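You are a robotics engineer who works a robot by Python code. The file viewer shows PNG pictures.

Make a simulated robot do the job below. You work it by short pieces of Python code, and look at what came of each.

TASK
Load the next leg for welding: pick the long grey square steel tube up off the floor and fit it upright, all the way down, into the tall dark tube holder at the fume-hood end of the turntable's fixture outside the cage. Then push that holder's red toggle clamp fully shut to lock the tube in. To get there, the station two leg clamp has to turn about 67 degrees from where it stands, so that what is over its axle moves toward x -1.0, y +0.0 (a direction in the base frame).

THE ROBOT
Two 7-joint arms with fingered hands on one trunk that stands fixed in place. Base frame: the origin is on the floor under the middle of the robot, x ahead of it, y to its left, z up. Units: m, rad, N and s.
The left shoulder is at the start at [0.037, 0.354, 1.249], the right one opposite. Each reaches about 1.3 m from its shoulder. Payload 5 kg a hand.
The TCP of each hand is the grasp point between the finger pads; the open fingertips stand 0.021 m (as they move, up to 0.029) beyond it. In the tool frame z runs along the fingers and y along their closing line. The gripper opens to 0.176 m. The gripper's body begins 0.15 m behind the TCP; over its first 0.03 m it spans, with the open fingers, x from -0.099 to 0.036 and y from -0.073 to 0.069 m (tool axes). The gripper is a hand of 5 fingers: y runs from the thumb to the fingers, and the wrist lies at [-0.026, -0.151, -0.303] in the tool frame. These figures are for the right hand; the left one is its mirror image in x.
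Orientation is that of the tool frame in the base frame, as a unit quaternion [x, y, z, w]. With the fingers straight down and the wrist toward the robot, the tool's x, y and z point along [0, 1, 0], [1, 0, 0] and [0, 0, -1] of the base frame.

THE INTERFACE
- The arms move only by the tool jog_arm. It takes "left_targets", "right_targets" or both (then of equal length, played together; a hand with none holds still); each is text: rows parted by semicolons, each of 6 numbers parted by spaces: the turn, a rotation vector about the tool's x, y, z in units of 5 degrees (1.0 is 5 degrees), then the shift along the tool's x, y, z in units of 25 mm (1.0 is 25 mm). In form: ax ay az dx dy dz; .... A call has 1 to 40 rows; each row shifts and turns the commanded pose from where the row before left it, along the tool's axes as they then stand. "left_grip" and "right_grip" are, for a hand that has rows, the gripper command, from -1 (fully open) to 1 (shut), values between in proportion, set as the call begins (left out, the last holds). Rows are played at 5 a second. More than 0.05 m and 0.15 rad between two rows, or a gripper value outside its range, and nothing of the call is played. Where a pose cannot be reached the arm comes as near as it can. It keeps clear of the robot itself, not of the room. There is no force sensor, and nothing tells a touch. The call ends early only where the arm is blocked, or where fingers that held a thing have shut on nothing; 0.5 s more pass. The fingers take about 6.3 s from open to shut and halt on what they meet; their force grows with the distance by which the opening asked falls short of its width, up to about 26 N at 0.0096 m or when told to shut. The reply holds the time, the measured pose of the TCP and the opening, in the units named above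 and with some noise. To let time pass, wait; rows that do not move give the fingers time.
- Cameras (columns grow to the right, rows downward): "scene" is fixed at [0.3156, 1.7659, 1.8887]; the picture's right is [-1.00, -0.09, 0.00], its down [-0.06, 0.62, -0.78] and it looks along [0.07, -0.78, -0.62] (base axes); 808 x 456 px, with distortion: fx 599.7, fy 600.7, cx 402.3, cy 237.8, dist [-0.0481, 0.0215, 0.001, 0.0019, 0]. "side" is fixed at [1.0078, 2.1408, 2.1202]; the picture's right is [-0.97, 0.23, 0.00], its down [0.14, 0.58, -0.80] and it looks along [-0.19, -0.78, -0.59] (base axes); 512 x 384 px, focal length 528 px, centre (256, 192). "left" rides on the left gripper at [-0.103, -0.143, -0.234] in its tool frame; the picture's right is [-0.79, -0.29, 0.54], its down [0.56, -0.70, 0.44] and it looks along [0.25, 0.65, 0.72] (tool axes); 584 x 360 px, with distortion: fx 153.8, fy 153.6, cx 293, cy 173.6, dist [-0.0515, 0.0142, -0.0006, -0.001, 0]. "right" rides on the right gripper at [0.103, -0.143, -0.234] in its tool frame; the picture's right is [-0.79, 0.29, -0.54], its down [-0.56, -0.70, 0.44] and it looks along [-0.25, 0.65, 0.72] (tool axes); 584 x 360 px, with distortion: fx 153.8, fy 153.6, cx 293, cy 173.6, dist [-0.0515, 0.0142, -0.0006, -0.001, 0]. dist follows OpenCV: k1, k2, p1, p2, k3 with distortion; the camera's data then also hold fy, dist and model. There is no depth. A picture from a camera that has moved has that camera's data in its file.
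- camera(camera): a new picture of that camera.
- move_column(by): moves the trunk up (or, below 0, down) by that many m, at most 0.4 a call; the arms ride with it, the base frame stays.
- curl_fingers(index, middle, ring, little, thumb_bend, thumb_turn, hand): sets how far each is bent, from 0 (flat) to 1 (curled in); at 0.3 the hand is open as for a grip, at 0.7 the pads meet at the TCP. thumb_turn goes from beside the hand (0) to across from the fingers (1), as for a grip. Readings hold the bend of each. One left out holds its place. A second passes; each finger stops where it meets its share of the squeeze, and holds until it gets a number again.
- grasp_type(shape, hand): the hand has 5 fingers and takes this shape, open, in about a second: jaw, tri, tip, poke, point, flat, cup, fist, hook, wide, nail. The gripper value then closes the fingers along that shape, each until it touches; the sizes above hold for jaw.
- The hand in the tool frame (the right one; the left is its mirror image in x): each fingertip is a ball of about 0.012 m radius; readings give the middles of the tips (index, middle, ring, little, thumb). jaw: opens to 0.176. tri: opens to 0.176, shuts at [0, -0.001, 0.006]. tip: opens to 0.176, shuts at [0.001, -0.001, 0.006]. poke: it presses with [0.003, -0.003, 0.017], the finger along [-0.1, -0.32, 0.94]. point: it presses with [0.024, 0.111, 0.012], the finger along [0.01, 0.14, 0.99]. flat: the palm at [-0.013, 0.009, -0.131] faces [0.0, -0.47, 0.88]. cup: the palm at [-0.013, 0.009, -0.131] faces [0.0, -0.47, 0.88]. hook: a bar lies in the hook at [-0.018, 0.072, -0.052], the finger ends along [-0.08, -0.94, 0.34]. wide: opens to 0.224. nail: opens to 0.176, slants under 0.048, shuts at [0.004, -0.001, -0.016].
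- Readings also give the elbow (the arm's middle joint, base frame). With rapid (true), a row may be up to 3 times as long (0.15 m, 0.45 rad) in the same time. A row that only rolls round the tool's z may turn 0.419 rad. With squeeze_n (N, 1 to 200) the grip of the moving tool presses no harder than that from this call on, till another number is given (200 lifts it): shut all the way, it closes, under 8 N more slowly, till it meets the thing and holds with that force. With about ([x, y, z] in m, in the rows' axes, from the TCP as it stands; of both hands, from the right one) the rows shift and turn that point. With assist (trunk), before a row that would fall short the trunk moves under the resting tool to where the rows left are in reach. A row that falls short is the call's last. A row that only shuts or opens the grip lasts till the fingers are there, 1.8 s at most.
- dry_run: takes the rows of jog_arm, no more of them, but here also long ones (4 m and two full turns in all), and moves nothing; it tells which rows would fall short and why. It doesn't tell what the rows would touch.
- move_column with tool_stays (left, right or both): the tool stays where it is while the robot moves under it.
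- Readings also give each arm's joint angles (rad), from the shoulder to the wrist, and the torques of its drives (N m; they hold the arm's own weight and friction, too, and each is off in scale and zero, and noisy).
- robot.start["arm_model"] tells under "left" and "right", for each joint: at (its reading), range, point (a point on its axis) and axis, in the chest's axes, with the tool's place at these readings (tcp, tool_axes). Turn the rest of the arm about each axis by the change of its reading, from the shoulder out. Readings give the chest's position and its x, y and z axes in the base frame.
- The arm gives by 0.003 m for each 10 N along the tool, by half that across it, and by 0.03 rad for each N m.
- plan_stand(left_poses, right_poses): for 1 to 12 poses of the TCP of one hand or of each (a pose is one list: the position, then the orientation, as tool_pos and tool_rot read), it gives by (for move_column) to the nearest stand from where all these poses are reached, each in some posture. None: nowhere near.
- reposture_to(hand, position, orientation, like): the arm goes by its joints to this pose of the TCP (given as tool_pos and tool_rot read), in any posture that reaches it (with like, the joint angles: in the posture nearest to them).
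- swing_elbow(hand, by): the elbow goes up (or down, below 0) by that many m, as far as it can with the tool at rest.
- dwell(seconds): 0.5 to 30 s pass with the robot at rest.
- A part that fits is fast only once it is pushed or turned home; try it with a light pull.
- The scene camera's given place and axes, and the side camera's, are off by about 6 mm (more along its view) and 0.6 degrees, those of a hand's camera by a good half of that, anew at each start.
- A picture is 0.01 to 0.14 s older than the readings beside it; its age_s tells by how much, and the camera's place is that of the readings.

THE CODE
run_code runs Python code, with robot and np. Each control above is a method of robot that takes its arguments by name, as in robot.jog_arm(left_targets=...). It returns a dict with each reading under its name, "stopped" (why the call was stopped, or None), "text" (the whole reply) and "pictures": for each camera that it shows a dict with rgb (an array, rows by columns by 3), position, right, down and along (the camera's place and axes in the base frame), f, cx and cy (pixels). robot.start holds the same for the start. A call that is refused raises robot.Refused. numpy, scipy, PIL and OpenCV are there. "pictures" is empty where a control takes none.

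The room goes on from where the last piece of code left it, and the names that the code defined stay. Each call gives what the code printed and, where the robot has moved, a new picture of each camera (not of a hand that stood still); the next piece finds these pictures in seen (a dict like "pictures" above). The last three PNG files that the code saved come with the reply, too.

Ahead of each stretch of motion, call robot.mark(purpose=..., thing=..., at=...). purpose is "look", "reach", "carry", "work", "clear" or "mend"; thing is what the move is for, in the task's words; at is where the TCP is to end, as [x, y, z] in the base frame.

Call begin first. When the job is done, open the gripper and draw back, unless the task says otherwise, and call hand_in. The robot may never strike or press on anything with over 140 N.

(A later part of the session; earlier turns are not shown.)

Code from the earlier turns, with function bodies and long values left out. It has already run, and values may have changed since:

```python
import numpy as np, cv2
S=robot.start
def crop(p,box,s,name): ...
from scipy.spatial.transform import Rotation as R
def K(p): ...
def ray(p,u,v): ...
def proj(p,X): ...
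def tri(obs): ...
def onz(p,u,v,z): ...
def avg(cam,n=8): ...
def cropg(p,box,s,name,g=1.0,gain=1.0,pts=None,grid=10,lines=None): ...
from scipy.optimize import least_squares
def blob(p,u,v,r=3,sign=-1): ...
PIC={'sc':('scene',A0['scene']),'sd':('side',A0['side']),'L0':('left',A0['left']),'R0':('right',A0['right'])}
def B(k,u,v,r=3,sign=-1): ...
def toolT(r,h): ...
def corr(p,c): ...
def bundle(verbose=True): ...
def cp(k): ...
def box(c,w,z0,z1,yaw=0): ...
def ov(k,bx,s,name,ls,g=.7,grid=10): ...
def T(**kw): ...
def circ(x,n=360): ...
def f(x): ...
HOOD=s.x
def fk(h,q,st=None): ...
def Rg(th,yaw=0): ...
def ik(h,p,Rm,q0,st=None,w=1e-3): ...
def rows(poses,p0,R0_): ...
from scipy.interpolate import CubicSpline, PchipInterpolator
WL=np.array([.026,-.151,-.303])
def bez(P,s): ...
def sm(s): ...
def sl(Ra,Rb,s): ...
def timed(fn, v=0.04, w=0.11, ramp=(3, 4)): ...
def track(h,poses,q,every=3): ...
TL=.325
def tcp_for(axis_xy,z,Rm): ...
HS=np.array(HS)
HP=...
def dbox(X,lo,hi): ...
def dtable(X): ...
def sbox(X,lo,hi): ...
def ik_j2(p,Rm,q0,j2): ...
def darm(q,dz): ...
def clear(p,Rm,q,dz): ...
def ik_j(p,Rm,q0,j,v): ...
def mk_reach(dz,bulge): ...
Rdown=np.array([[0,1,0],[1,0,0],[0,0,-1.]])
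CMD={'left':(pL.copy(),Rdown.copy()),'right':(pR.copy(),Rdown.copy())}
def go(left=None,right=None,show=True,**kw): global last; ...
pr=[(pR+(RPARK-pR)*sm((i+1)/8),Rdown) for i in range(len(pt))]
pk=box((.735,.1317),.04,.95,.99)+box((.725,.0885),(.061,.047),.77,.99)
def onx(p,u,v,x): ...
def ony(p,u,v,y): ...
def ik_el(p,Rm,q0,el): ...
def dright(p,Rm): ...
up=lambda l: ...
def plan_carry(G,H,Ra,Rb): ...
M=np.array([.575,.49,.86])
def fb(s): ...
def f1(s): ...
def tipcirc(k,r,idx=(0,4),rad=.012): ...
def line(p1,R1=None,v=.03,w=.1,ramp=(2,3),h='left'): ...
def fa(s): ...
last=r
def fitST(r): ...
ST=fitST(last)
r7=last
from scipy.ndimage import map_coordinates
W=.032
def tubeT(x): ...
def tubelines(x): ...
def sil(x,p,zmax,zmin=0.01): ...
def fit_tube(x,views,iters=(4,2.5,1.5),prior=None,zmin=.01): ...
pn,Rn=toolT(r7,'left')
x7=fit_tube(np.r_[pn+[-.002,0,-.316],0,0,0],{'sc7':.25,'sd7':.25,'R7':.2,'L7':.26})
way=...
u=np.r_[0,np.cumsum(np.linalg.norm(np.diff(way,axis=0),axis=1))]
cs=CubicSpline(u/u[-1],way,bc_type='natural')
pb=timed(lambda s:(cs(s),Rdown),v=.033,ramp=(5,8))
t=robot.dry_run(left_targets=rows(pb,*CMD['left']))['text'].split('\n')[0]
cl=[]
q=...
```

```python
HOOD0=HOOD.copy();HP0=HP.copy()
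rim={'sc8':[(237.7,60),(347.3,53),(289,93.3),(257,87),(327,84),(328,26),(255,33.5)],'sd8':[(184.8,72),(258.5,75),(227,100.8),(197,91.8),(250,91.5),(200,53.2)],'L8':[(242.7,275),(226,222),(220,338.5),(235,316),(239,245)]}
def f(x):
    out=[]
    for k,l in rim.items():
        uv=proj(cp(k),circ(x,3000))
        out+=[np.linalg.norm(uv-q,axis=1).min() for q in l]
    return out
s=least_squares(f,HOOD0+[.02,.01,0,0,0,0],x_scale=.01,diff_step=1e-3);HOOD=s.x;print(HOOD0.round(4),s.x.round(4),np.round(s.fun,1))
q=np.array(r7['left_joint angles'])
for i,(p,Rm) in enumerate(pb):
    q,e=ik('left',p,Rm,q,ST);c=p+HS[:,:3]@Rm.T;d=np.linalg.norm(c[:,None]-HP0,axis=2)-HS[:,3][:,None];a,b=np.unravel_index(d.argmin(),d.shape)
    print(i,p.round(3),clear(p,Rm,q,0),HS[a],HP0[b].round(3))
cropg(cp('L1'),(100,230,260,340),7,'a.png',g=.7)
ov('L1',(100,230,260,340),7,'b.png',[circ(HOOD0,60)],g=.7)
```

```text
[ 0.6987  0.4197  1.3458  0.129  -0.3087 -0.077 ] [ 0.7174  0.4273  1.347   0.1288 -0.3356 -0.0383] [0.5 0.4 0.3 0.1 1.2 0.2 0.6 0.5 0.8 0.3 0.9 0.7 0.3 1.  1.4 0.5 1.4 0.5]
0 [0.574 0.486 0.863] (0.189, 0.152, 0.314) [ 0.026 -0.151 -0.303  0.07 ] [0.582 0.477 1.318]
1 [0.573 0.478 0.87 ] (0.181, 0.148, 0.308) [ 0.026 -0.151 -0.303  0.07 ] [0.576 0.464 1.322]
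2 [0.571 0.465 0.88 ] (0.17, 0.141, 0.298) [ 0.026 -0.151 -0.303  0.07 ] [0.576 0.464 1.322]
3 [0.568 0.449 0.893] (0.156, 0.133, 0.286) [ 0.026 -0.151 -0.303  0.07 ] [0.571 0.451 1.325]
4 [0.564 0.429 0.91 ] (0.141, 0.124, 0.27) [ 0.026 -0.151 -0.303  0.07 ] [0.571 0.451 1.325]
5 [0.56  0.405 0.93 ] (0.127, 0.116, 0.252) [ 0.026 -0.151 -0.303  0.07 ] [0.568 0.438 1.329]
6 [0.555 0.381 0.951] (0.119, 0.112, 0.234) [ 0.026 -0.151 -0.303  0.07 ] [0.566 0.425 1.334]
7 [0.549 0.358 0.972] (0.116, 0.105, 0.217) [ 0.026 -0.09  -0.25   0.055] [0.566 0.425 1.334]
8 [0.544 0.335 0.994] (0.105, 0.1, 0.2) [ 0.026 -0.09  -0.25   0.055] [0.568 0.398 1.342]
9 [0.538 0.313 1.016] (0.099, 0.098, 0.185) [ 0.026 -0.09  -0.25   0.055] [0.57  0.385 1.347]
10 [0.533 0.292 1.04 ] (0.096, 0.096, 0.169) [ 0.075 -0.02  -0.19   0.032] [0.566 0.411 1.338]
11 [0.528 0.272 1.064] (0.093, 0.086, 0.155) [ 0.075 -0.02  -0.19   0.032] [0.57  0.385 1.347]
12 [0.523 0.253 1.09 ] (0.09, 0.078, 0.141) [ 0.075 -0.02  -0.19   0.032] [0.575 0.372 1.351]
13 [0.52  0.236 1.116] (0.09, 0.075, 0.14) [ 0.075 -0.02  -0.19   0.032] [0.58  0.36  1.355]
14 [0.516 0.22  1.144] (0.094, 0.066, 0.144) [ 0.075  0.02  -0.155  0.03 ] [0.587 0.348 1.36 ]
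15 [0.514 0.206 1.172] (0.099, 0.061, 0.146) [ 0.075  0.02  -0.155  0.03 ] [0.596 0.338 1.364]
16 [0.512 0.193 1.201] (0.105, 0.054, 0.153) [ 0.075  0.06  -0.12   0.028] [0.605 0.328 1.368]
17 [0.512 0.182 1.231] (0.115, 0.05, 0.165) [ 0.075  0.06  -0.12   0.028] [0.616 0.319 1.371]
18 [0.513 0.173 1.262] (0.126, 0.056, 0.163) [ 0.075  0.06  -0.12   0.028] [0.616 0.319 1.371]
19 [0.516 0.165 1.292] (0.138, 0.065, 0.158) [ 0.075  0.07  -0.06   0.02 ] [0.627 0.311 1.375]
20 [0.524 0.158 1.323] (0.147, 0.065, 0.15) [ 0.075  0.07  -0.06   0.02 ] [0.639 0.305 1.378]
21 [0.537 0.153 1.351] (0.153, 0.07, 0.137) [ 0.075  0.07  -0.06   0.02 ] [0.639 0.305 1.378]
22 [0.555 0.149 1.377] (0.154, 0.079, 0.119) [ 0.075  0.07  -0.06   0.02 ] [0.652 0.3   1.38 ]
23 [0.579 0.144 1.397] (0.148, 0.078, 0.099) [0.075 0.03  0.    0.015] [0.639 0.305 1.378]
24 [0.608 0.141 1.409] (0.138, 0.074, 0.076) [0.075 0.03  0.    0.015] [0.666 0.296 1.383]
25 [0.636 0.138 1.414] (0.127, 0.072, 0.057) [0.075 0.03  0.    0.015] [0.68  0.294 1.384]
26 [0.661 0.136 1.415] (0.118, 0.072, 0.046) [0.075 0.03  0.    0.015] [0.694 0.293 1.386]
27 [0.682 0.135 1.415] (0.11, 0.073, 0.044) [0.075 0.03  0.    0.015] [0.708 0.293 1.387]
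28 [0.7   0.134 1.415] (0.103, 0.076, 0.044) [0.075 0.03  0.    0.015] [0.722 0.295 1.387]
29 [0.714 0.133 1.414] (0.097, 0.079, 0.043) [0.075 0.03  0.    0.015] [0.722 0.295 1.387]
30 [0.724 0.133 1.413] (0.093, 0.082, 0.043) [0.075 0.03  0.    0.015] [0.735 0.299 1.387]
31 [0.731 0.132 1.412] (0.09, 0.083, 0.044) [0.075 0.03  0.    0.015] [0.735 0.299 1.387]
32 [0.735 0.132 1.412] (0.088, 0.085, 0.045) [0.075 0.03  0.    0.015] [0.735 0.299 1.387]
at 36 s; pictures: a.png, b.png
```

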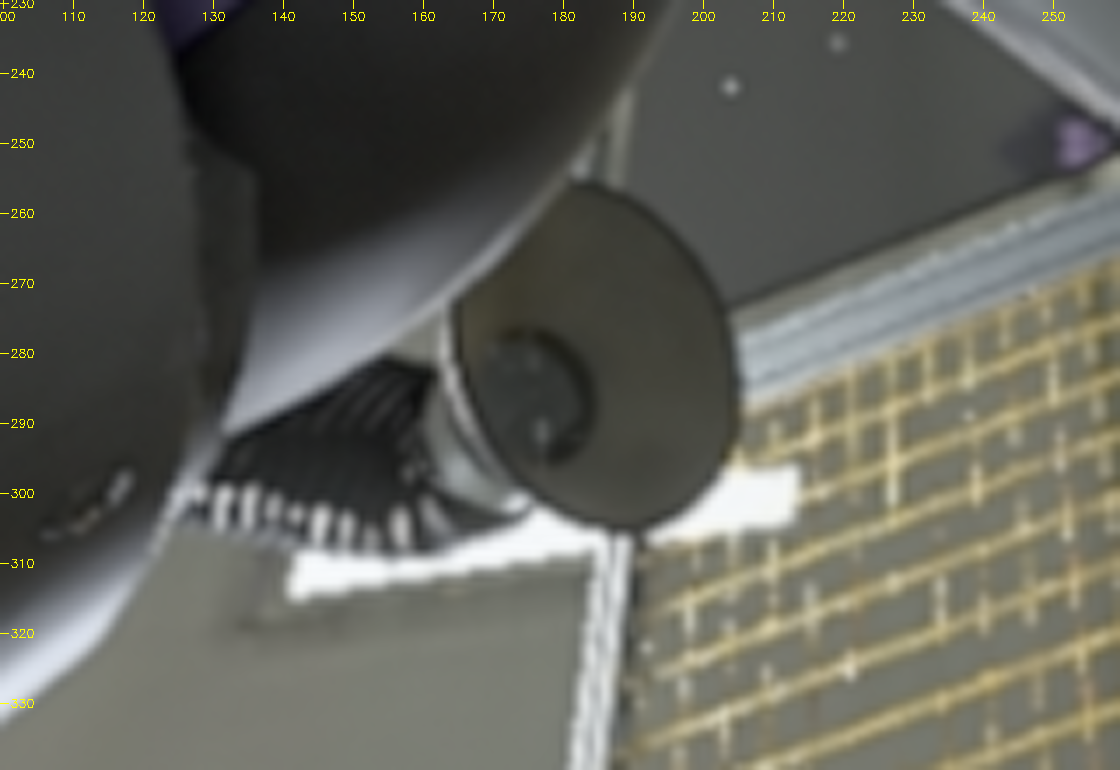

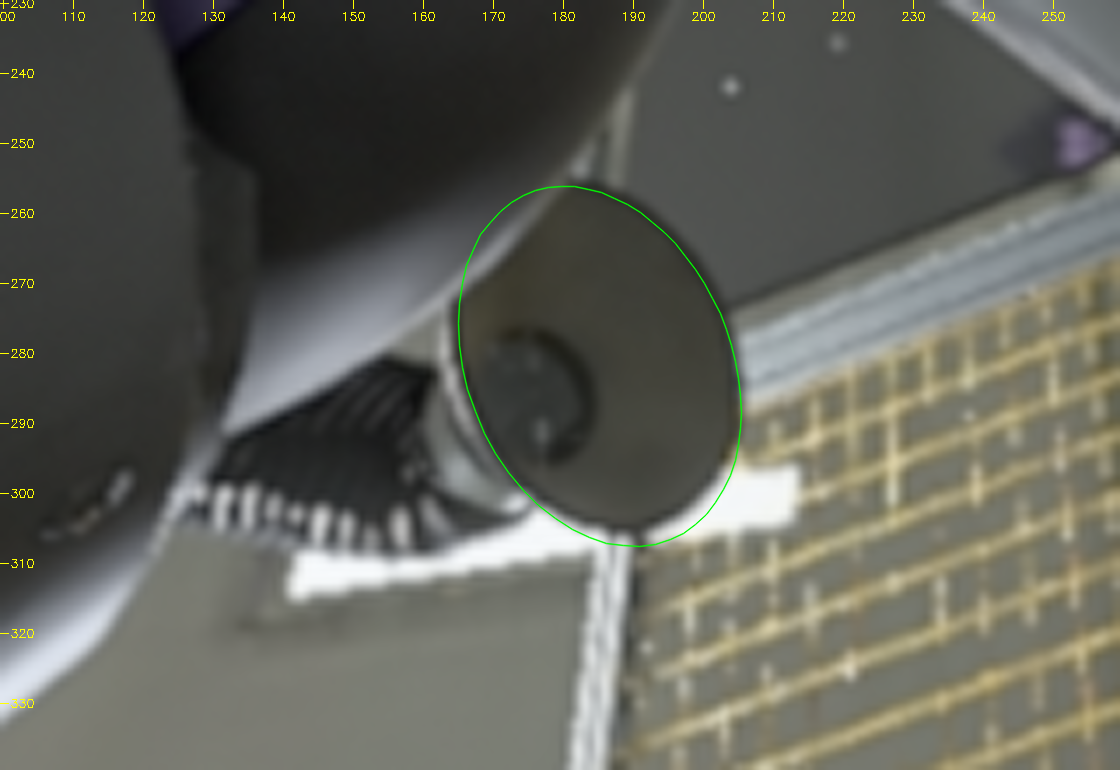

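```python
def boxpts(Hd,yaw,hs=.135,z0=-.01,z1=.09):
    Rm=R.from_rotvec([Hd[4],Hd[5],0]).as_matrix()@R.from_euler('z',yaw,degrees=True).as_matrix()
    t=np.linspace(-hs,hs,15);e=np.vstack([np.c_[t,0*t+s*hs] for s in (1,-1)]+[np.c_[0*t+s*hs,t] for s in (1,-1)])
    return np.vstack([Hd[:3]+np.c_[e,np.full(len(e),z)]@Rm.T for z in np.linspace(z0,z1,5)])
def darm2(q,st,HPx):
    P=fk('left',q,st)[2];a=P[4]-P[5];a/=np.linalg.norm(a)
    t=(HPx-P[5])@a;rad=np.linalg.norm(HPx-P[5]-np.outer(t,a),axis=1)
    tt=np.linspace(0,.48,97);rr=np.interp(tt,[0,.06,.08,.2,.27,.4,.48],[.065,.06,.08,.07,.06,.07,.08])
    d=np.hypot(t[:,None]-tt,rad[:,None]-rr).min(1);ins=(t>0)&(t<.48)&(rad<np.interp(t,tt,rr))
    return np.where(ins,-d,d).min()
def dhand(p,Rm,HPx): return (np.linalg.norm((p+HS[:,:3]@Rm.T)[:,None]-HPx,axis=2).min(1)-HS[:,3]).min()
for yaw in [-10,0,10,20]:
    print('past, box yaw',yaw,round(min(dhand(p,Rm,boxpts(HOOD0,yaw)) for p,Rm in pb),3),round(min(dhand(p,Rm,boxpts(HOOD,yaw)) for p,Rm in pb),3))
HB=np.vstack([boxpts(HOOD,y) for y in (0,10,18)])
STlow=ST;SThi=fitST(S)
STmid={'chest position':(STlow['chest position']+SThi['chest position'])/2,'chest axes':sl(STlow['chest axes'].T,SThi['chest axes'].T,.5).T}
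for nm,st in [('low',STlow),('mid',STmid),('hi',SThi)]:
  for lean,yaw in [(0,0),(4,0),(4,4)]:
    Rm=R.from_euler('zx',[yaw,lean],degrees=True).as_matrix()@Rdown
    for j3 in [-2.1,-2.5]:
        o=[];q=np.array([2.8,.3,-2.1,1.2,1.9,-1.3,.85])
        for z in [1.32,1.24,1.16,1.10]:
            p=np.array([.735,.132,z]);q,e=ik_j(p,Rm,q,2,j3) if st is ST else (None,None)
            if q is None:
                ST=st;q,e=ik_j(p,Rm,np.array([2.8,.3,-2.1,1.6,1.9,-1.1,1.2]),2,j3);ST=STlow
            o.append(round(darm2(q,st,HB),3))
        print(nm,lean,yaw,j3,o,round(dhand(p,Rm,HB),3),q.round(2),(p+Rm@WL).round(3))
```

```text
past, box yaw -10 0.013 0.03
past, box yaw 0 0.006 0.019
past, box yaw 10 -0.003 0.017
past, box yaw 20 0.009 0.028
[0.0192 0.0003 0.0003 0.     0.0133 0.0008] [ 0.0002  0.0001  0.0002 -0.0002  0.      0.0002 -0.0002 -0.0001 -0.0002
 -0.0003 -0.0001  0.0002]
low 0 0 -2.1 [0.079, 0.038, 0.011, -0.005] 0.045 [ 2.85  0.46 -2.1   1.84  1.85 -1.16  1.22] [0.584 0.158 1.403]
low 0 0 -2.5 [0.079, 0.038, 0.018, 0.01] 0.045 [ 2.97  0.38 -2.27  1.84  1.98 -1.02  1.17] [0.584 0.158 1.403]
low 4 0 -2.1 [0.088, 0.05, 0.023, 0.008] 0.065 [ 2.85  0.42 -2.1   1.82  1.84 -1.2   1.2 ] [0.584 0.137 1.404]
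low 4 0 -2.5 [0.087, 0.051, 0.032, 0.025] 0.065 [ 2.97  0.34 -2.26  1.81  1.97 -1.07  1.15] [0.584 0.137 1.404]
low 4 4 -2.1 [0.092, 0.057, 0.03, 0.015] 0.075 [ 2.85  0.4  -2.1   1.81  1.84 -1.24  1.28] [0.583 0.126 1.403]
low 4 4 -2.5 [0.092, 0.057, 0.039, 0.032] 0.075 [ 2.97  0.32 -2.26  1.81  1.96 -1.1   1.22] [0.583 0.126 1.403]
mid 0 0 -2.1 [0.095, 0.043, 0.004, -0.013] 0.045 [ 2.63  0.48 -2.1   1.94  1.65 -1.11  1.38] [0.584 0.158 1.403]
mid 0 0 -2.5 [0.107, 0.062, 0.042, 0.03] 0.045 [ 2.93  0.23 -2.5   1.94  1.98 -0.72  1.25] [0.584 0.158 1.403]
mid 4 0 -2.1 [0.105, 0.055, 0.015, -0.002] 0.065 [ 2.63  0.44 -2.1   1.92  1.65 -1.16  1.36] [0.584 0.137 1.404]
mid 4 0 -2.5 [0.118, 0.078, 0.059, 0.046] 0.065 [ 2.93  0.18 -2.5   1.92  1.99 -0.76  1.23] [0.584 0.137 1.404]
mid 4 4 -2.1 [0.11, 0.061, 0.022, 0.004] 0.075 [ 2.63  0.42 -2.1   1.91  1.65 -1.2   1.43] [0.583 0.126 1.403]
mid 4 4 -2.5 [0.124, 0.086, 0.068, 0.056] 0.075 [ 2.94  0.15 -2.5   1.91  1.99 -0.79  1.3 ] [0.583 0.126 1.403]
hi 0 0 -2.1 [0.102, 0.045, -0.002, -0.022] 0.045 [ 2.38  0.49 -2.1   1.99  1.43 -1.09  1.51] [0.584 0.158 1.403]
hi 0 0 -2.5 [0.131, 0.079, 0.043, 0.026] 0.045 [ 2.69  0.23 -2.5   1.99  1.67 -0.68  1.52] [0.584 0.158 1.403]
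hi 4 0 -2.1 [0.113, 0.058, 0.011, -0.013] 0.065 [ 2.39  0.45 -2.1   1.97  1.44 -1.14  1.49] [0.584 0.137 1.404]
hi 4 0 -2.5 [0.142, 0.093, 0.062, 0.044] 0.065 [ 2.7   0.18 -2.5   1.97  1.7  -0.71  1.49] [0.584 0.137 1.404]
hi 4 4 -2.1 [0.118, 0.064, 0.017, -0.009] 0.075 [ 2.39  0.43 -2.1   1.96  1.45 -1.18  1.56] [0.583 0.126 1.403]
hi 4 4 -2.5 [0.148, 0.101, 0.071, 0.054] 0.075 [ 2.7   0.15 -2.5   1.96  1.72 -0.75  1.55] [0.583 0.126 1.403]
at 36 s; pictures: none, as the robot has not moved
```

```python
hn=R.from_rotvec([HOOD[4],HOOD[5],0]).apply([0,0,1])
HP=np.vstack([circ(np.r_[HOOD[:3]+hn*h,r,HOOD[4:]],60) for h,r in [(0,.133),(0,.07),(.03,.09),(.06,.065),(.12,.065),(.2,.065),(.3,.065)]])
robot.mark(purpose='carry',thing='long grey square steel tube',at=[.735,.132,1.10])
r=robot.swing_elbow(hand='left',by=0.075);last=r
print('\n'.join(l for l in r['text'].split('\n') if not l.startswith('right')))
PIC['sc9']=('scene',avg('scene'));PIC['sd9']=('side',avg('side'));PIC['R9']=('right',avg('right'));PIC['L9']=('left',avg('left'));r9=last
pn,Rn=toolT(r9,'left')
x9=np.r_[pn+[0,0,-.3153],0,0,0]
ov('sc9',(300,80,350,150),14,'a.png',tubelines(x9)+pk,g=.7);ov('R9',(290,0,400,100),9,'b.png',tubelines(x9)+pk,g=.7);ov('L9',(275,180,385,265),10,'c.png',tubelines(x9)+pk,g=.7)
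```

```text
t: 38.2
left_tool_pos: [0.7352, 0.1339, 1.4085]
left_tool_rot: [0.706, 0.708, -0.002, -0.003]
left_grip_width: 0.0309
left_shape: tip
left_bend: [0.63, 1.0, 1.0, 1.0, 0.62, 1.0]
left_fingertips: [[-0.0012, 0.0271, 0.0068], [0.0139, -0.0045, -0.102], [0.0437, -0.0077, -0.1149], [0.0649, -0.0096, -0.1225], [-0.0003, -0.0287, 0.004]]
left_joint angles: [2.943, 0.262, -1.974, 1.11, 2.112, -1.569, 0.75]
left_joint torques: [53.07, 10.06, 15.66, -28.25, -4.51, 4.95, 0.07]
left_elbow: [0.2876, 0.4517, 1.4893]
trunk travel left (down, up): [-0.208, 0.593]
chest position: [0.0698, 0.0002, 1.0497]
chest axes: [[0.9728, -0.0001, -0.2318], [0.0001, 1.0, -0.0001], [0.2318, 0.0001, 0.9728]]
Traceback (most recent call last):
  File "code43", line 10, in <module>
    ov('sc9',(300,80,350,150),14,'a.png',tubelines(x9)+pk,g=.7);ov('R9',(290,0,400,100),9,'b.png',tubelines(x9)+pk,g=.7);ov('L9',(275,180,385,265),10,'c.png',tubelines(x9)+pk,g=.7)
                                                                ~~^^^^^^^^^^^^^^^^^^^^^^^^^^^^^^^^^^^^^^^^^^^^^^^^^^^^^^
  File "code8", line 14, in ov
    p=cp(k);cropg(p,bx,s,name,g=g,lines=[proj(p,l) for l in ls],grid=grid)
            ~~~~~^^^^^^^^^^^^^^^^^^^^^^^^^^^^^^^^^^^^^^^^^^^^^^^^^^^^^^^^^
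  File "code4", line 25, in cropg
    for i in range(len(l)-1): cv2.line(a,f(*l[i]),f(*l[i+1]),(0,255,0),1,cv2.LINE_AA)
                              ~~~~~~~~^^^^^^^^^^^^^^^^^^^^^^^^^^^^^^^^^^^^^^^^^^^^^^^
cv2.error: OpenCV(4.12.0) :-1: error: (-5:Bad argument) in function 'line'
> Overload resolution failed:
>  - Can't parse 'pt2'. Sequence item with index 1 has a wrong type
>  - Can't parse 'pt2'. Sequence item with index 1 has a wrong type
at 38 s; pictures: scene, side, a.png
```

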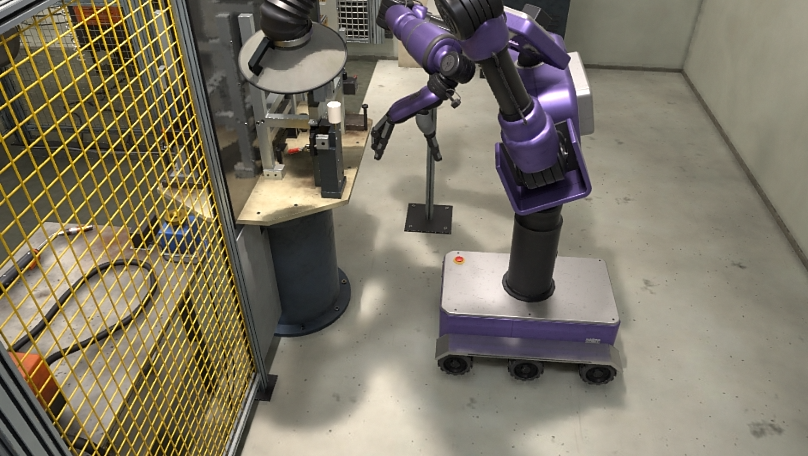

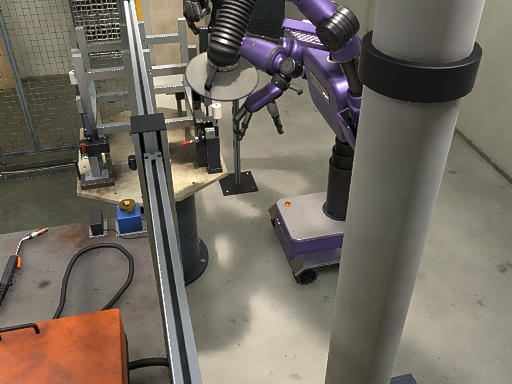

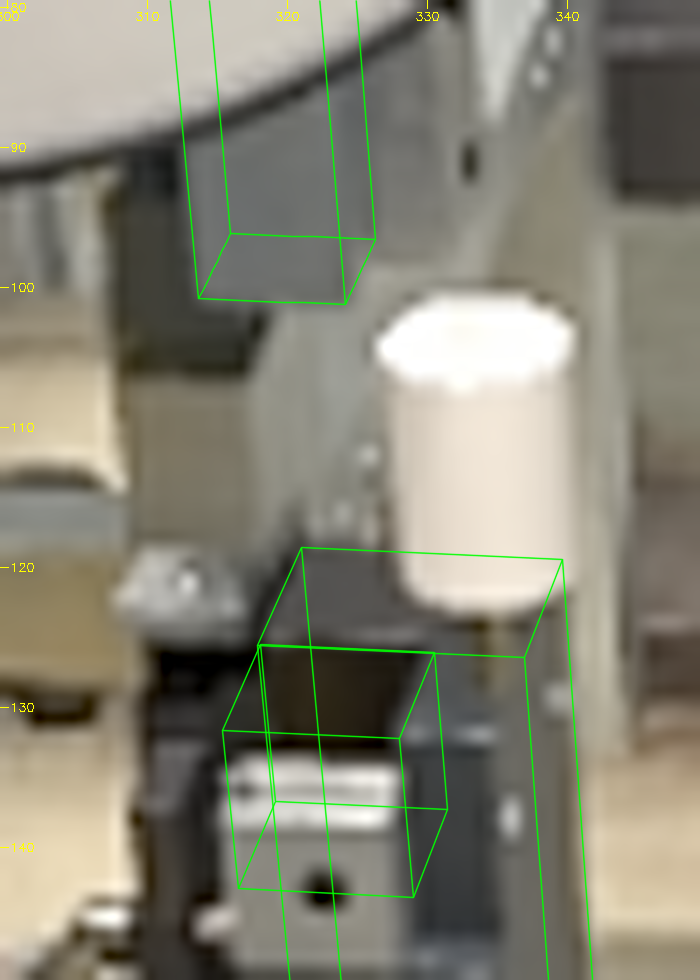

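```python
def ov(k,bx,s,name,ls,g=.7,grid=10):
    p=cp(k);L=[]
    for l in ls:
        l=np.array(l);d=l-p['position'];ok=d@p['along']/np.linalg.norm(d,axis=1)>.35
        if ok.sum()>1: L.append(proj(p,l[ok]))
    cropg(p,bx,s,name,g=g,lines=L,grid=grid)
ov('R9',(290,0,400,100),9,'a.png',tubelines(x9)+pk,g=.7);ov('L9',(275,180,385,265),10,'b.png',tubelines(x9)+pk,g=.7);cropg(cp('L9'),(315,200,385,265),15,'c.png',g=.8)
```

```text
at 38 s; pictures: a.png, b.png, c.png
```

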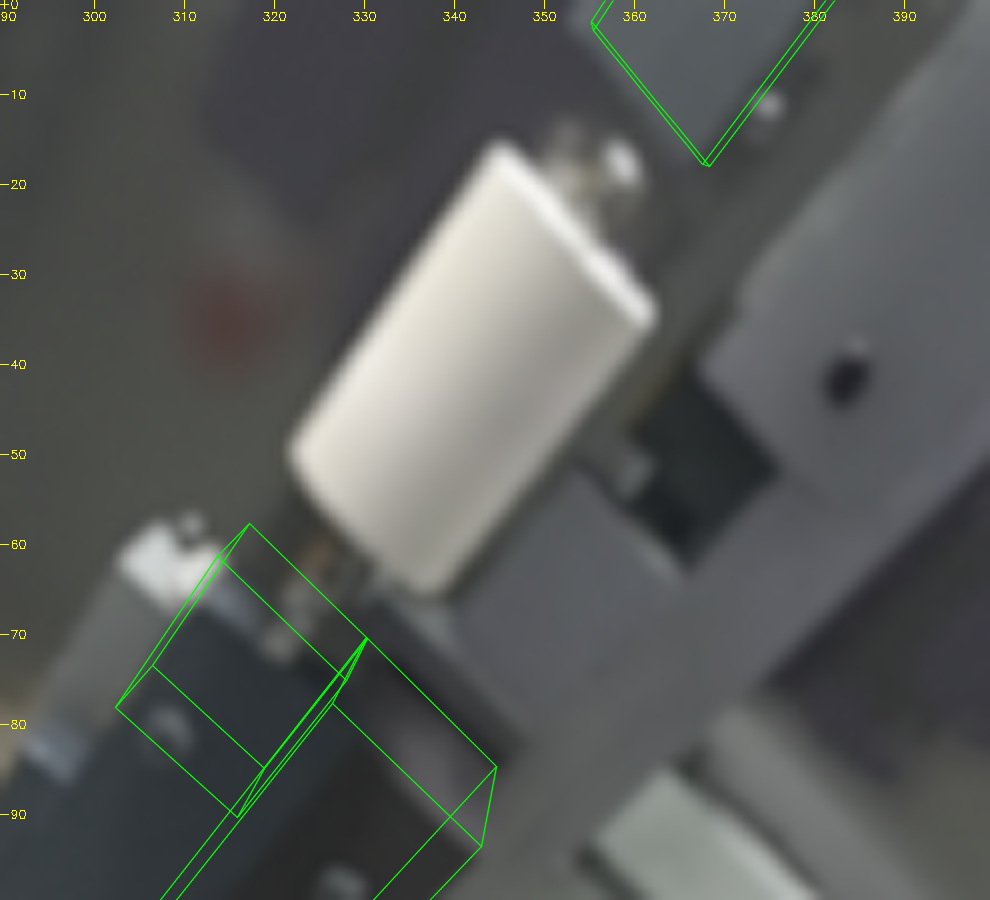

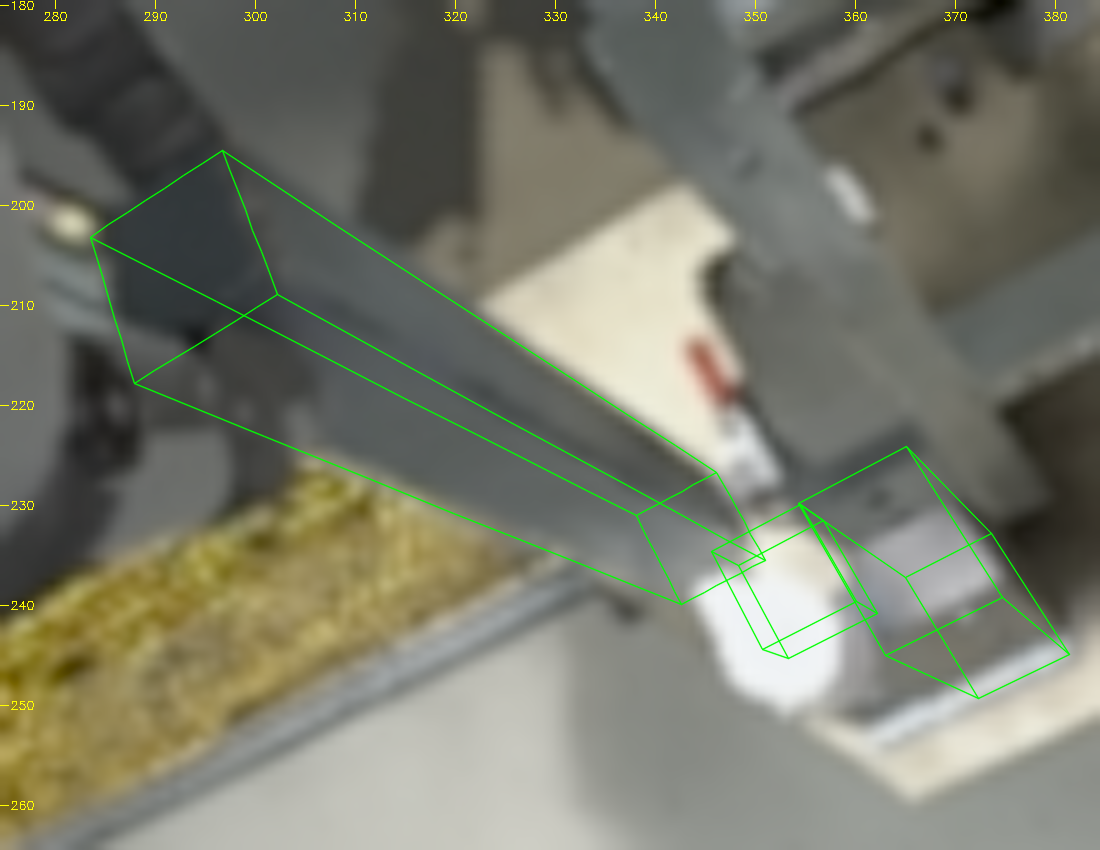

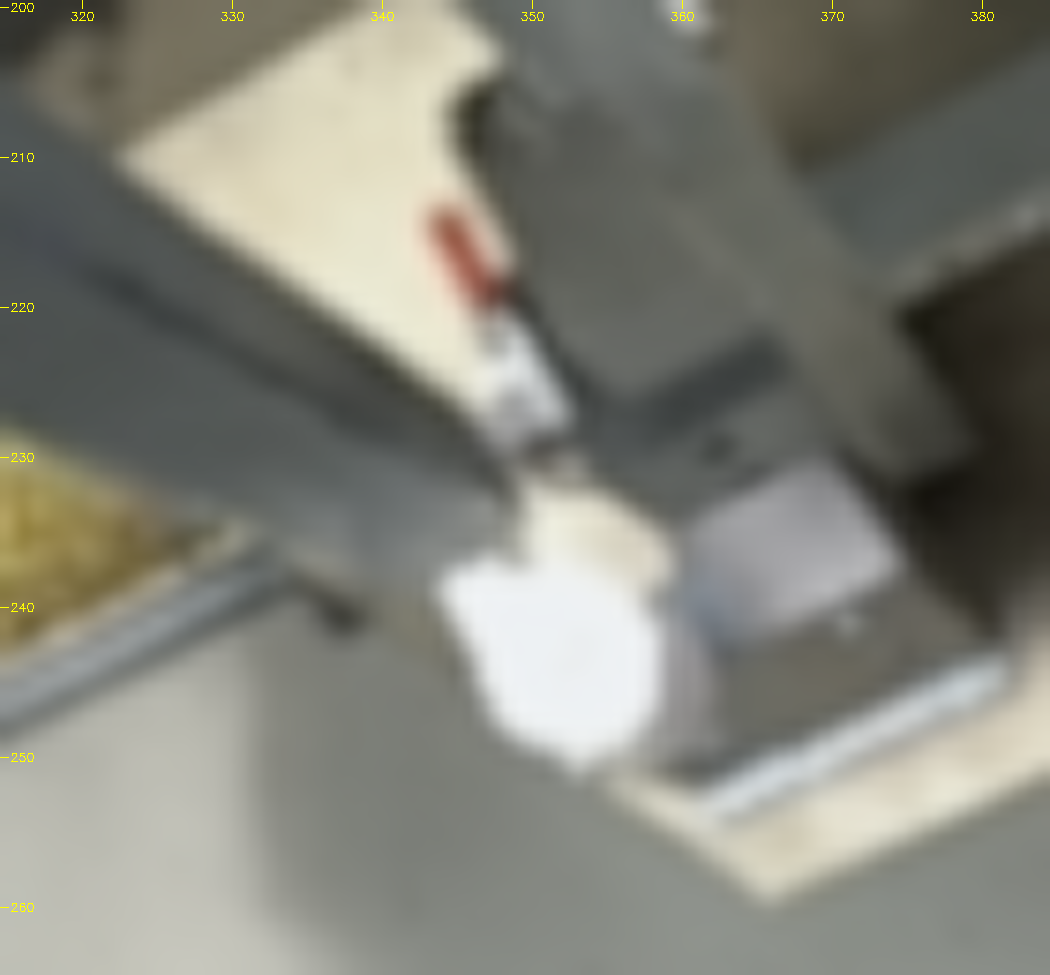

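```python
def prof(k,A,Bv,along,n=9,step=.0005):
    # mean colour along the line A->B, averaged over shifts
    p=cp(k);A=np.array(A,float);Bv=np.array(Bv,float);m=int(np.linalg.norm(Bv-A)/step)+1;X=np.linspace(A,Bv,m);I=0
    for t in np.linspace(-1,1,n):
        uv=proj(p,X+t*np.array(along));I=I+np.stack([map_coordinates(p['rgbf'][...,c],[uv[:,1],uv[:,0]],order=3,mode='nearest') for c in range(3)],1)/n
    g=np.linalg.norm(I[4:]-I[:-4],axis=1);ax=np.abs(Bv-A).argmax()
    return [(round(X[i+2,ax],4),round(g[i],1)) for i in range(1,len(g)-1) if g[i]>g[i-1] and g[i]>=g[i+1] and g[i]>max(2.5,.12*g.max())]
for k in ['R8','R9']:
    print(k,'tube',prof(k,[.719,.105,1.097],[.719,.165,1.097],[0,0,.002]))
    print('white',prof(k,[.696,.10,1.05],[.696,.165,1.05],[0,0,.015]))
    print('wall',prof(k,[.695,.10,.955],[.695,.18,.955],[0,0,.004]))
    print('body',prof(k,[.695,.05,.92],[.695,.18,.92],[0,0,.01]))
for k in ['sc8','sc9']:
    print(k,'tube',prof(k,[.70,.151,1.105],[.77,.151,1.105],[0,0,.008]))
    print('white',prof(k,[.66,.132,1.045],[.73,.132,1.045],[0,0,.01]))
    print('pad',prof(k,[.70,.155,.984],[.77,.155,.984],[0,.001,0]))
    print('dark',prof(k,[.70,.112,.975],[.77,.112,.975],[0,0,.008]))
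p=dict(cp('R9'));p['rgbf']=np.clip(p['rgbf']*2.8,0,255);cropg(p,(280,0,390,110),9,'a.png',g=.9,grid=5)
```

```text
R8 tube [(0.111, 7.3), (0.1215, 18.1), (0.1515, 13.1), (0.1585, 20.0)]
white [(0.1095, 70.8), (0.1515, 155.0)]
wall [(0.103, 4.9), (0.1357, 5.5), (0.1428, 4.9), (0.1508, 16.7), (0.1594, 4.2), (0.1619, 4.5), (0.1684, 18.4)]
body [(0.0635, 33.2), (0.1035, 4.8), (0.1645, 34.1)]
R9 tube [(0.11, 7.6), (0.1165, 2.7), (0.1205, 21.3), (0.1375, 2.9), (0.151, 5.6), (0.1585, 18.3)]
white [(0.109, 70.0), (0.1505, 153.1)]
wall [(0.103, 5.4), (0.1322, 4.5), (0.1382, 5.0), (0.1423, 5.3), (0.1493, 18.9), (0.1594, 4.2), (0.1624, 4.5), (0.1674, 19.1)]
body [(0.063, 33.0), (0.103, 4.9), (0.1635, 34.4)]
sc8 tube [(0.707, 6.6), (0.7135, 18.8), (0.72, 8.1), (0.7515, 35.0), (0.765, 6.2)]
white [(0.6635, 65.7), (0.6696, 17.1), (0.6766, 44.6), (0.7073, 15.0), (0.7159, 70.7), (0.7199, 17.4)]
pad [(0.709, 10.4), (0.7155, 68.2), (0.721, 9.1), (0.727, 19.2), (0.7325, 40.3), (0.7405, 10.8), (0.744, 13.8), (0.75, 75.2), (0.7605, 47.4)]
dark [(0.7025, 5.1), (0.7095, 8.4), (0.716, 4.3), (0.7235, 30.5), (0.748, 3.8), (0.7525, 6.2), (0.765, 6.5)]
sc9 tube [(0.7165, 22.2), (0.721, 7.0), (0.751, 35.8), (0.765, 6.1)]
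white [(0.6635, 66.2), (0.6696, 17.0), (0.6766, 43.7), (0.7073, 14.6), (0.7159, 70.4), (0.7199, 17.0)]
pad [(0.709, 10.1), (0.7155, 68.6), (0.7275, 19.7), (0.7325, 40.4), (0.7405, 10.1), (0.744, 13.6), (0.75, 77.0), (0.7605, 45.0)]
dark [(0.7025, 5.1), (0.709, 7.9), (0.716, 4.5), (0.723, 30.5), (0.7525, 6.4), (0.765, 6.4)]
at 38 s; pictures: a.png
```

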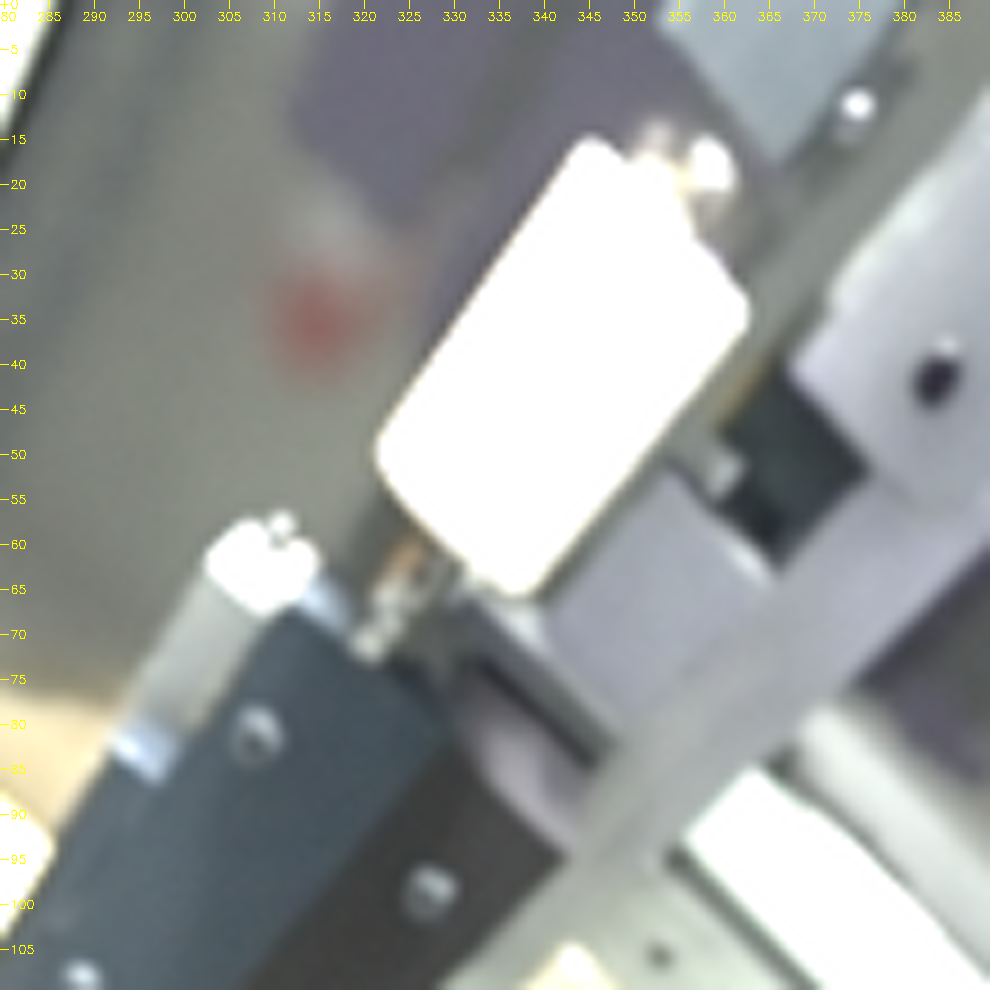

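```python
a=CMD['left'][0];b=a+[0.0005,-.0055,-.093]
ps=timed(lambda s:(bez([a,[b[0],b[1],a[2]-.02],b],s),Rdown),v=.016,ramp=(2,3))
r=go(ps)
def shots(n,cams=('sc','sd','R','L')):
    for c in cams:
        nm={'sc':'scene','sd':'side','R':'right','L':'left'}[c];PIC[c+str(n)]=(nm,avg(nm))
shots(10);r10=last
pn,Rn=toolT(r10,'left')
x10=np.r_[pn+[0,0.0035,-.3153],np.radians(.8),0,0]
print('forearm',darm2(r10['left_joint angles'],ST,HB))
ov('sc10',(300,80,350,150),14,'a.png',tubelines(x10)+pk,g=.7);ov('R10',(290,0,400,100),9,'b.png',tubelines(x10)+pk,g=.7);cropg(cp('sc10'),(300,80,350,150),14,'c.png',g=.7)
k='R10';print(k,'tube',prof(k,[.719,.105,1.092],[.719,.165,1.092],[0,0,.005]),prof(k,[.719,.105,1.005],[.719,.165,1.005],[0,0,.002]))
print('white',prof(k,[.696,.10,1.05],[.696,.165,1.05],[0,0,.015]))
k='sc10';print(k,'tube',prof(k,[.70,.148,1.105],[.77,.148,1.105],[0,0,.008]),prof(k,[.70,.148,1.015],[.77,.148,1.015],[0,0,.008]))
```

```text
left err mm [ 1.8  3.1 -1. ] deg [0.   0.   0.16]
stopped None
t: 40.5
left_tool_pos: [0.7373, 0.1296, 1.318]
left_tool_rot: [0.706, 0.708, 0.0, 0.0]
left_grip_width: 0.0309
left_shape: tip
left_bend: [0.64, 1.0, 1.0, 1.0, 0.62, 1.0]
left_fingertips: [[-0.0012, 0.0271, 0.0068], [0.0139, -0.0045, -0.102], [0.0437, -0.0077, -0.1149], [0.0649, -0.0096, -0.1225], [0.0015, -0.0296, 0.004]]
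left_joint angles: [2.726, 0.401, -1.67, 1.386, 1.817, -1.63, 0.981]
left_joint torques: [51.57, 4.75, 20.98, -21.73, -4.69, 3.22, 0.04]
left_elbow: [0.3589, 0.5159, 1.4273]
left joints allow a turn about the tool's z of: [1.92, -1.222]
trunk travel left (down, up): [-0.208, 0.593]
chest position: [0.0707, -0.0002, 1.0494]
chest axes: [[0.973, -0.0001, -0.2308], [0.0001, 1.0, -0.0001], [0.2308, 0.0, 0.973]]
forearm 0.03523070974994688
R10 tube [(0.1115, 7.7), (0.117, 17.0), (0.123, 7.6), (0.128, 6.1), (0.145, 7.1), (0.15, 34.0)] [(0.124, 21.0), (0.1285, 9.4), (0.1315, 9.1), (0.1355, 18.5), (0.1405, 3.3), (0.147, 13.2), (0.1515, 7.4)]
white [(0.109, 70.2), (0.151, 150.6)]
sc10 tube [(0.7025, 11.6), (0.7115, 4.8), (0.716, 16.3), (0.7545, 36.2), (0.7655, 6.0)] [(0.7025, 14.7), (0.7085, 19.8), (0.7145, 4.9), (0.723, 18.8), (0.7535, 8.2), (0.7575, 14.1), (0.7655, 7.4)]
at 40 s; pictures: scene, left, side, a.png, b.png, c.png
```

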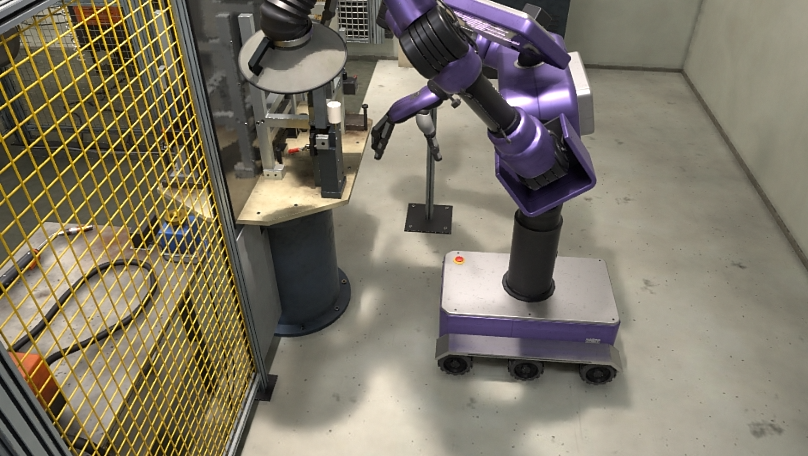

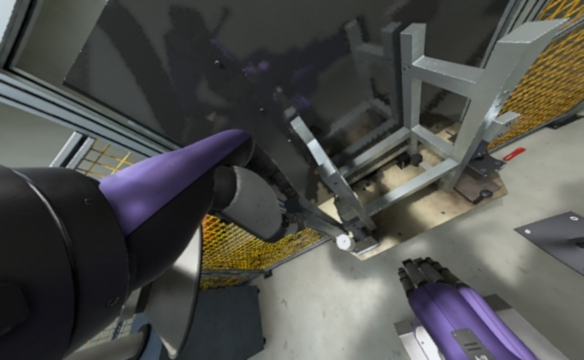

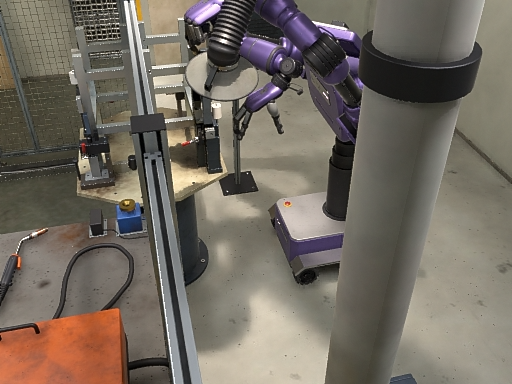

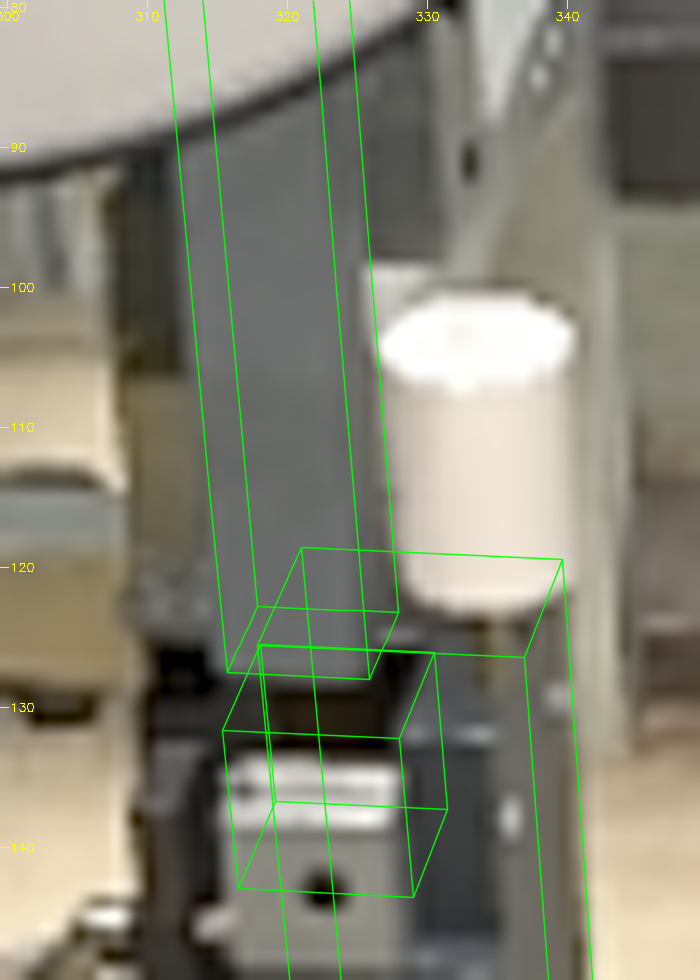

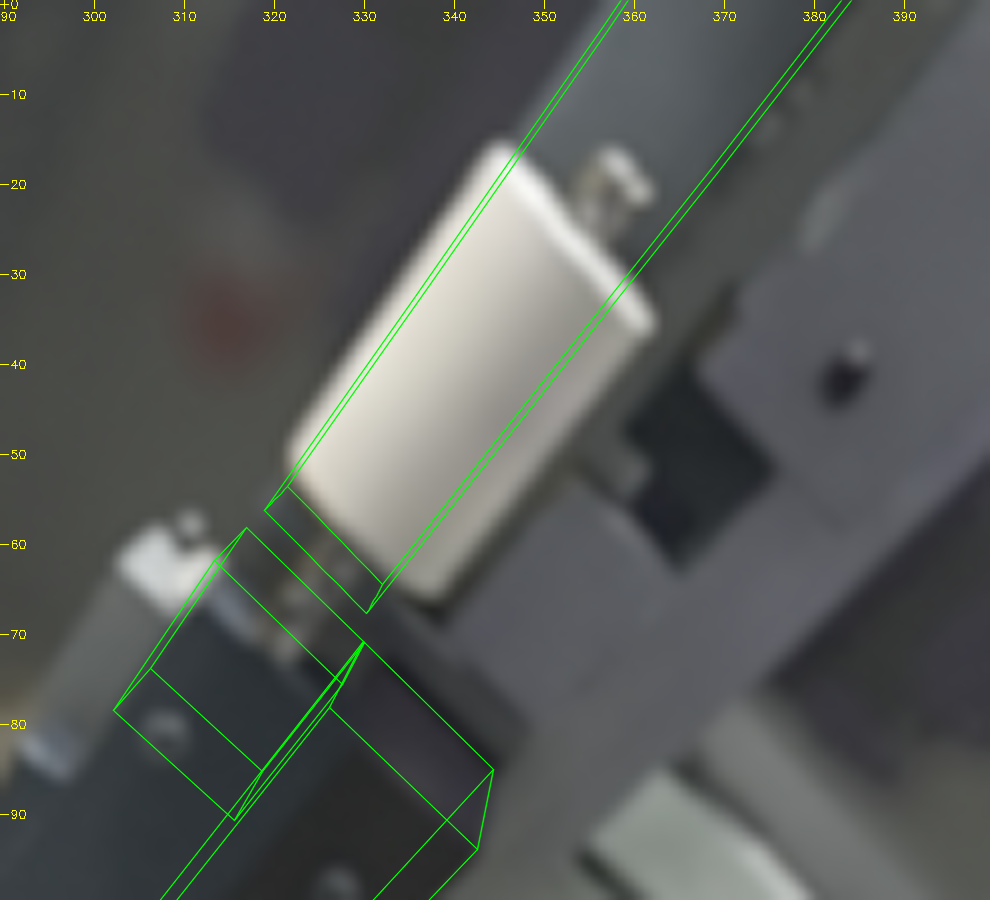

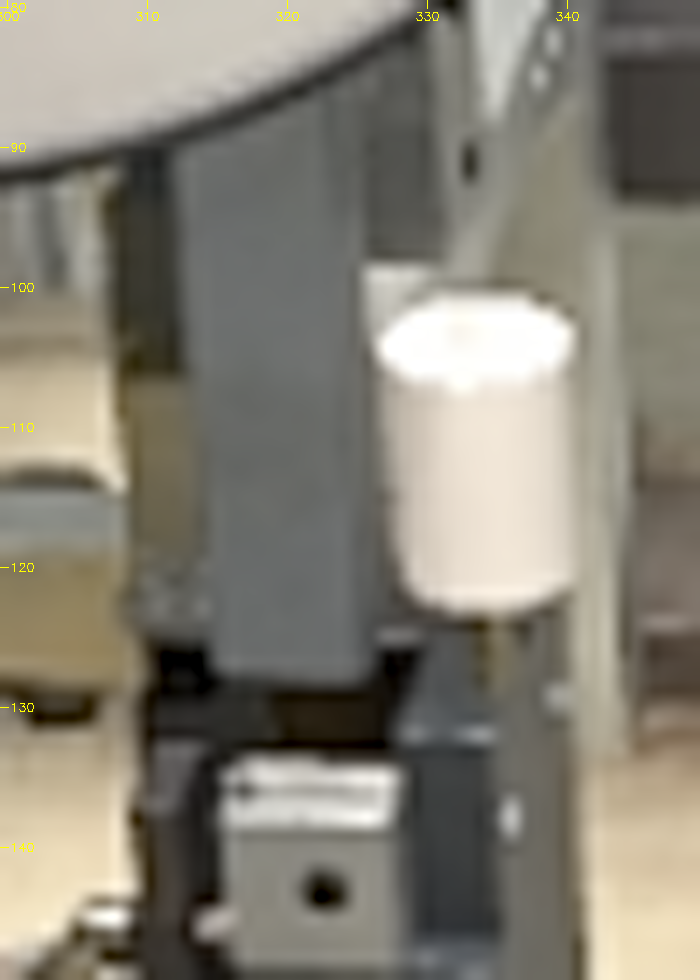

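```python
q=track('left',ps,r9['left_joint angles'],2)
print(r10['left_joint angles'])
ST2=fitST(r10)
```

```text
0 [0.735 0.131 1.407] [ 2.94  0.26 -1.97  1.12  2.11 -1.56  0.76] e0.000 elb [0.31 0.45 1.49] wr [0.58 0.16 1.71]
2 [0.735 0.128 1.384] [ 2.94  0.29 -1.98  1.2   2.1  -1.52  0.8 ] e0.000 elb [0.31 0.46 1.48] wr [0.58 0.15 1.69]
4 [0.735 0.127 1.355] [ 2.94  0.32 -1.99  1.29  2.09 -1.48  0.85] e0.000 elb [0.31 0.48 1.48] wr [0.58 0.15 1.66]
6 [0.735 0.127 1.33 ] [ 2.94  0.34 -2.    1.36  2.08 -1.44  0.88] e0.000 elb [0.31 0.49 1.48] wr [0.58 0.15 1.63]
8 [0.735 0.126 1.319] [ 2.93  0.35 -2.    1.39  2.07 -1.43  0.9 ] e0.000 elb [0.31 0.49 1.47] wr [0.58 0.15 1.62]
[2.726, 0.401, -1.67, 1.386, 1.817, -1.63, 0.981]
[ 0.0173  0.0009 -0.0025 -0.0009  0.0149  0.0006] [-0.0002 -0.0003  0.0002  0.0002  0.0002  0.0003  0.0002  0.0003 -0.0002
 -0.0008  0.0003 -0.    ]
at 40 s; pictures: none, as the robot has not moved
```

```python
ST=SThi;q=track('right',pr[:8],S['right_joint angles'],7);ST=STlow
def Rl(lean,yaw,pitch): return R.from_euler('zxy',[yaw,lean,-pitch],degrees=True).as_matrix()@Rdown
def best(st,p,Rm,m):
    global ST
    ST=st
    q,e=ik_j(p,Rm,np.array([2.7,.3,-2.1,1.6,1.9,-1.1,1.2]),2,-2.566+m)
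    if q[0]>2.967-m: q,e=ik_j(p,Rm,q,0,2.967-m)
    ST=STlow;return q
for nm,st in [('low',STlow),('mid',STmid),('hi',SThi)]:
  for lyp in [(0,0,0),(5,2,2),(8,3,3),(10,4,5)]:
    Rm=Rl(*lyp)
    print(nm,lyp,(np.array([.735,.132,0])+Rm@WL).round(3),[[round(darm2(best(st,np.array([.735,.132,z]),Rm,m),st,HB),3) for z in [1.28,1.24,1.2,1.16,1.115]] for m in (.24,.35)])
```

```text
0 [0.557 0.03  1.052] [ 1.71  0.22 -1.37  2.17 -2.04  1.92 -1.33] e0.000 elb [ 0.55 -0.43  1.28] wr [0.41 0.   1.35]
7 [0.481 0.03  1.052] [ 1.72  0.16 -1.36  2.29 -1.95  2.01 -1.15] e0.000 elb [ 0.55 -0.4   1.29] wr [0.33 0.   1.35]
low (0, 0, 0) [0.584 0.158 0.303] [[0.018, 0.003, -0.007, -0.012, -0.016], [-0.002, -0.014, -0.019, -0.022, -0.028]]
low (5, 2, 2) [0.573 0.126 0.298] [[0.029, 0.017, 0.011, 0.007, 0.003], [0.008, -0.002, -0.004, -0.008, -0.012]]
low (8, 3, 3) [0.567 0.108 0.294] [[0.036, 0.025, 0.02, 0.016, 0.012], [0.014, 0.007, 0.003, 0.001, -0.003]]
low (10, 4, 5) [0.557 0.095 0.287] [[0.042, 0.034, 0.029, 0.026, 0.022], [0.02, 0.015, 0.012, 0.009, 0.005]]
mid (0, 0, 0) [0.584 0.158 0.303] [[0.057, 0.035, 0.018, 0.007, 0.002], [0.04, 0.018, 0.002, -0.008, -0.012]]
mid (5, 2, 2) [0.573 0.126 0.298] [[0.07, 0.052, 0.037, 0.029, 0.025], [0.05, 0.032, 0.018, 0.011, 0.007]]
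mid (8, 3, 3) [0.567 0.108 0.294] [[0.077, 0.061, 0.048, 0.041, 0.037], [0.056, 0.04, 0.027, 0.02, 0.017]]
mid (10, 4, 5) [0.557 0.095 0.287] [[0.083, 0.068, 0.057, 0.051, 0.048], [0.061, 0.046, 0.036, 0.03, 0.027]]
hi (0, 0, 0) [0.584 0.158 0.303] [[0.083, 0.061, 0.042, 0.026, 0.009], [0.072, 0.049, 0.032, 0.013, -0.006]]
hi (5, 2, 2) [0.573 0.126 0.298] [[0.102, 0.084, 0.069, 0.054, 0.036], [0.089, 0.07, 0.055, 0.038, 0.017]]
hi (8, 3, 3) [0.567 0.108 0.294] [[0.114, 0.097, 0.085, 0.07, 0.052], [0.098, 0.081, 0.068, 0.052, 0.031]]
hi (10, 4, 5) [0.557 0.095 0.287] [[0.122, 0.107, 0.097, 0.084, 0.065], [0.105, 0.09, 0.078, 0.063, 0.043]]
at 40 s; pictures: none, as the robot has not moved
```

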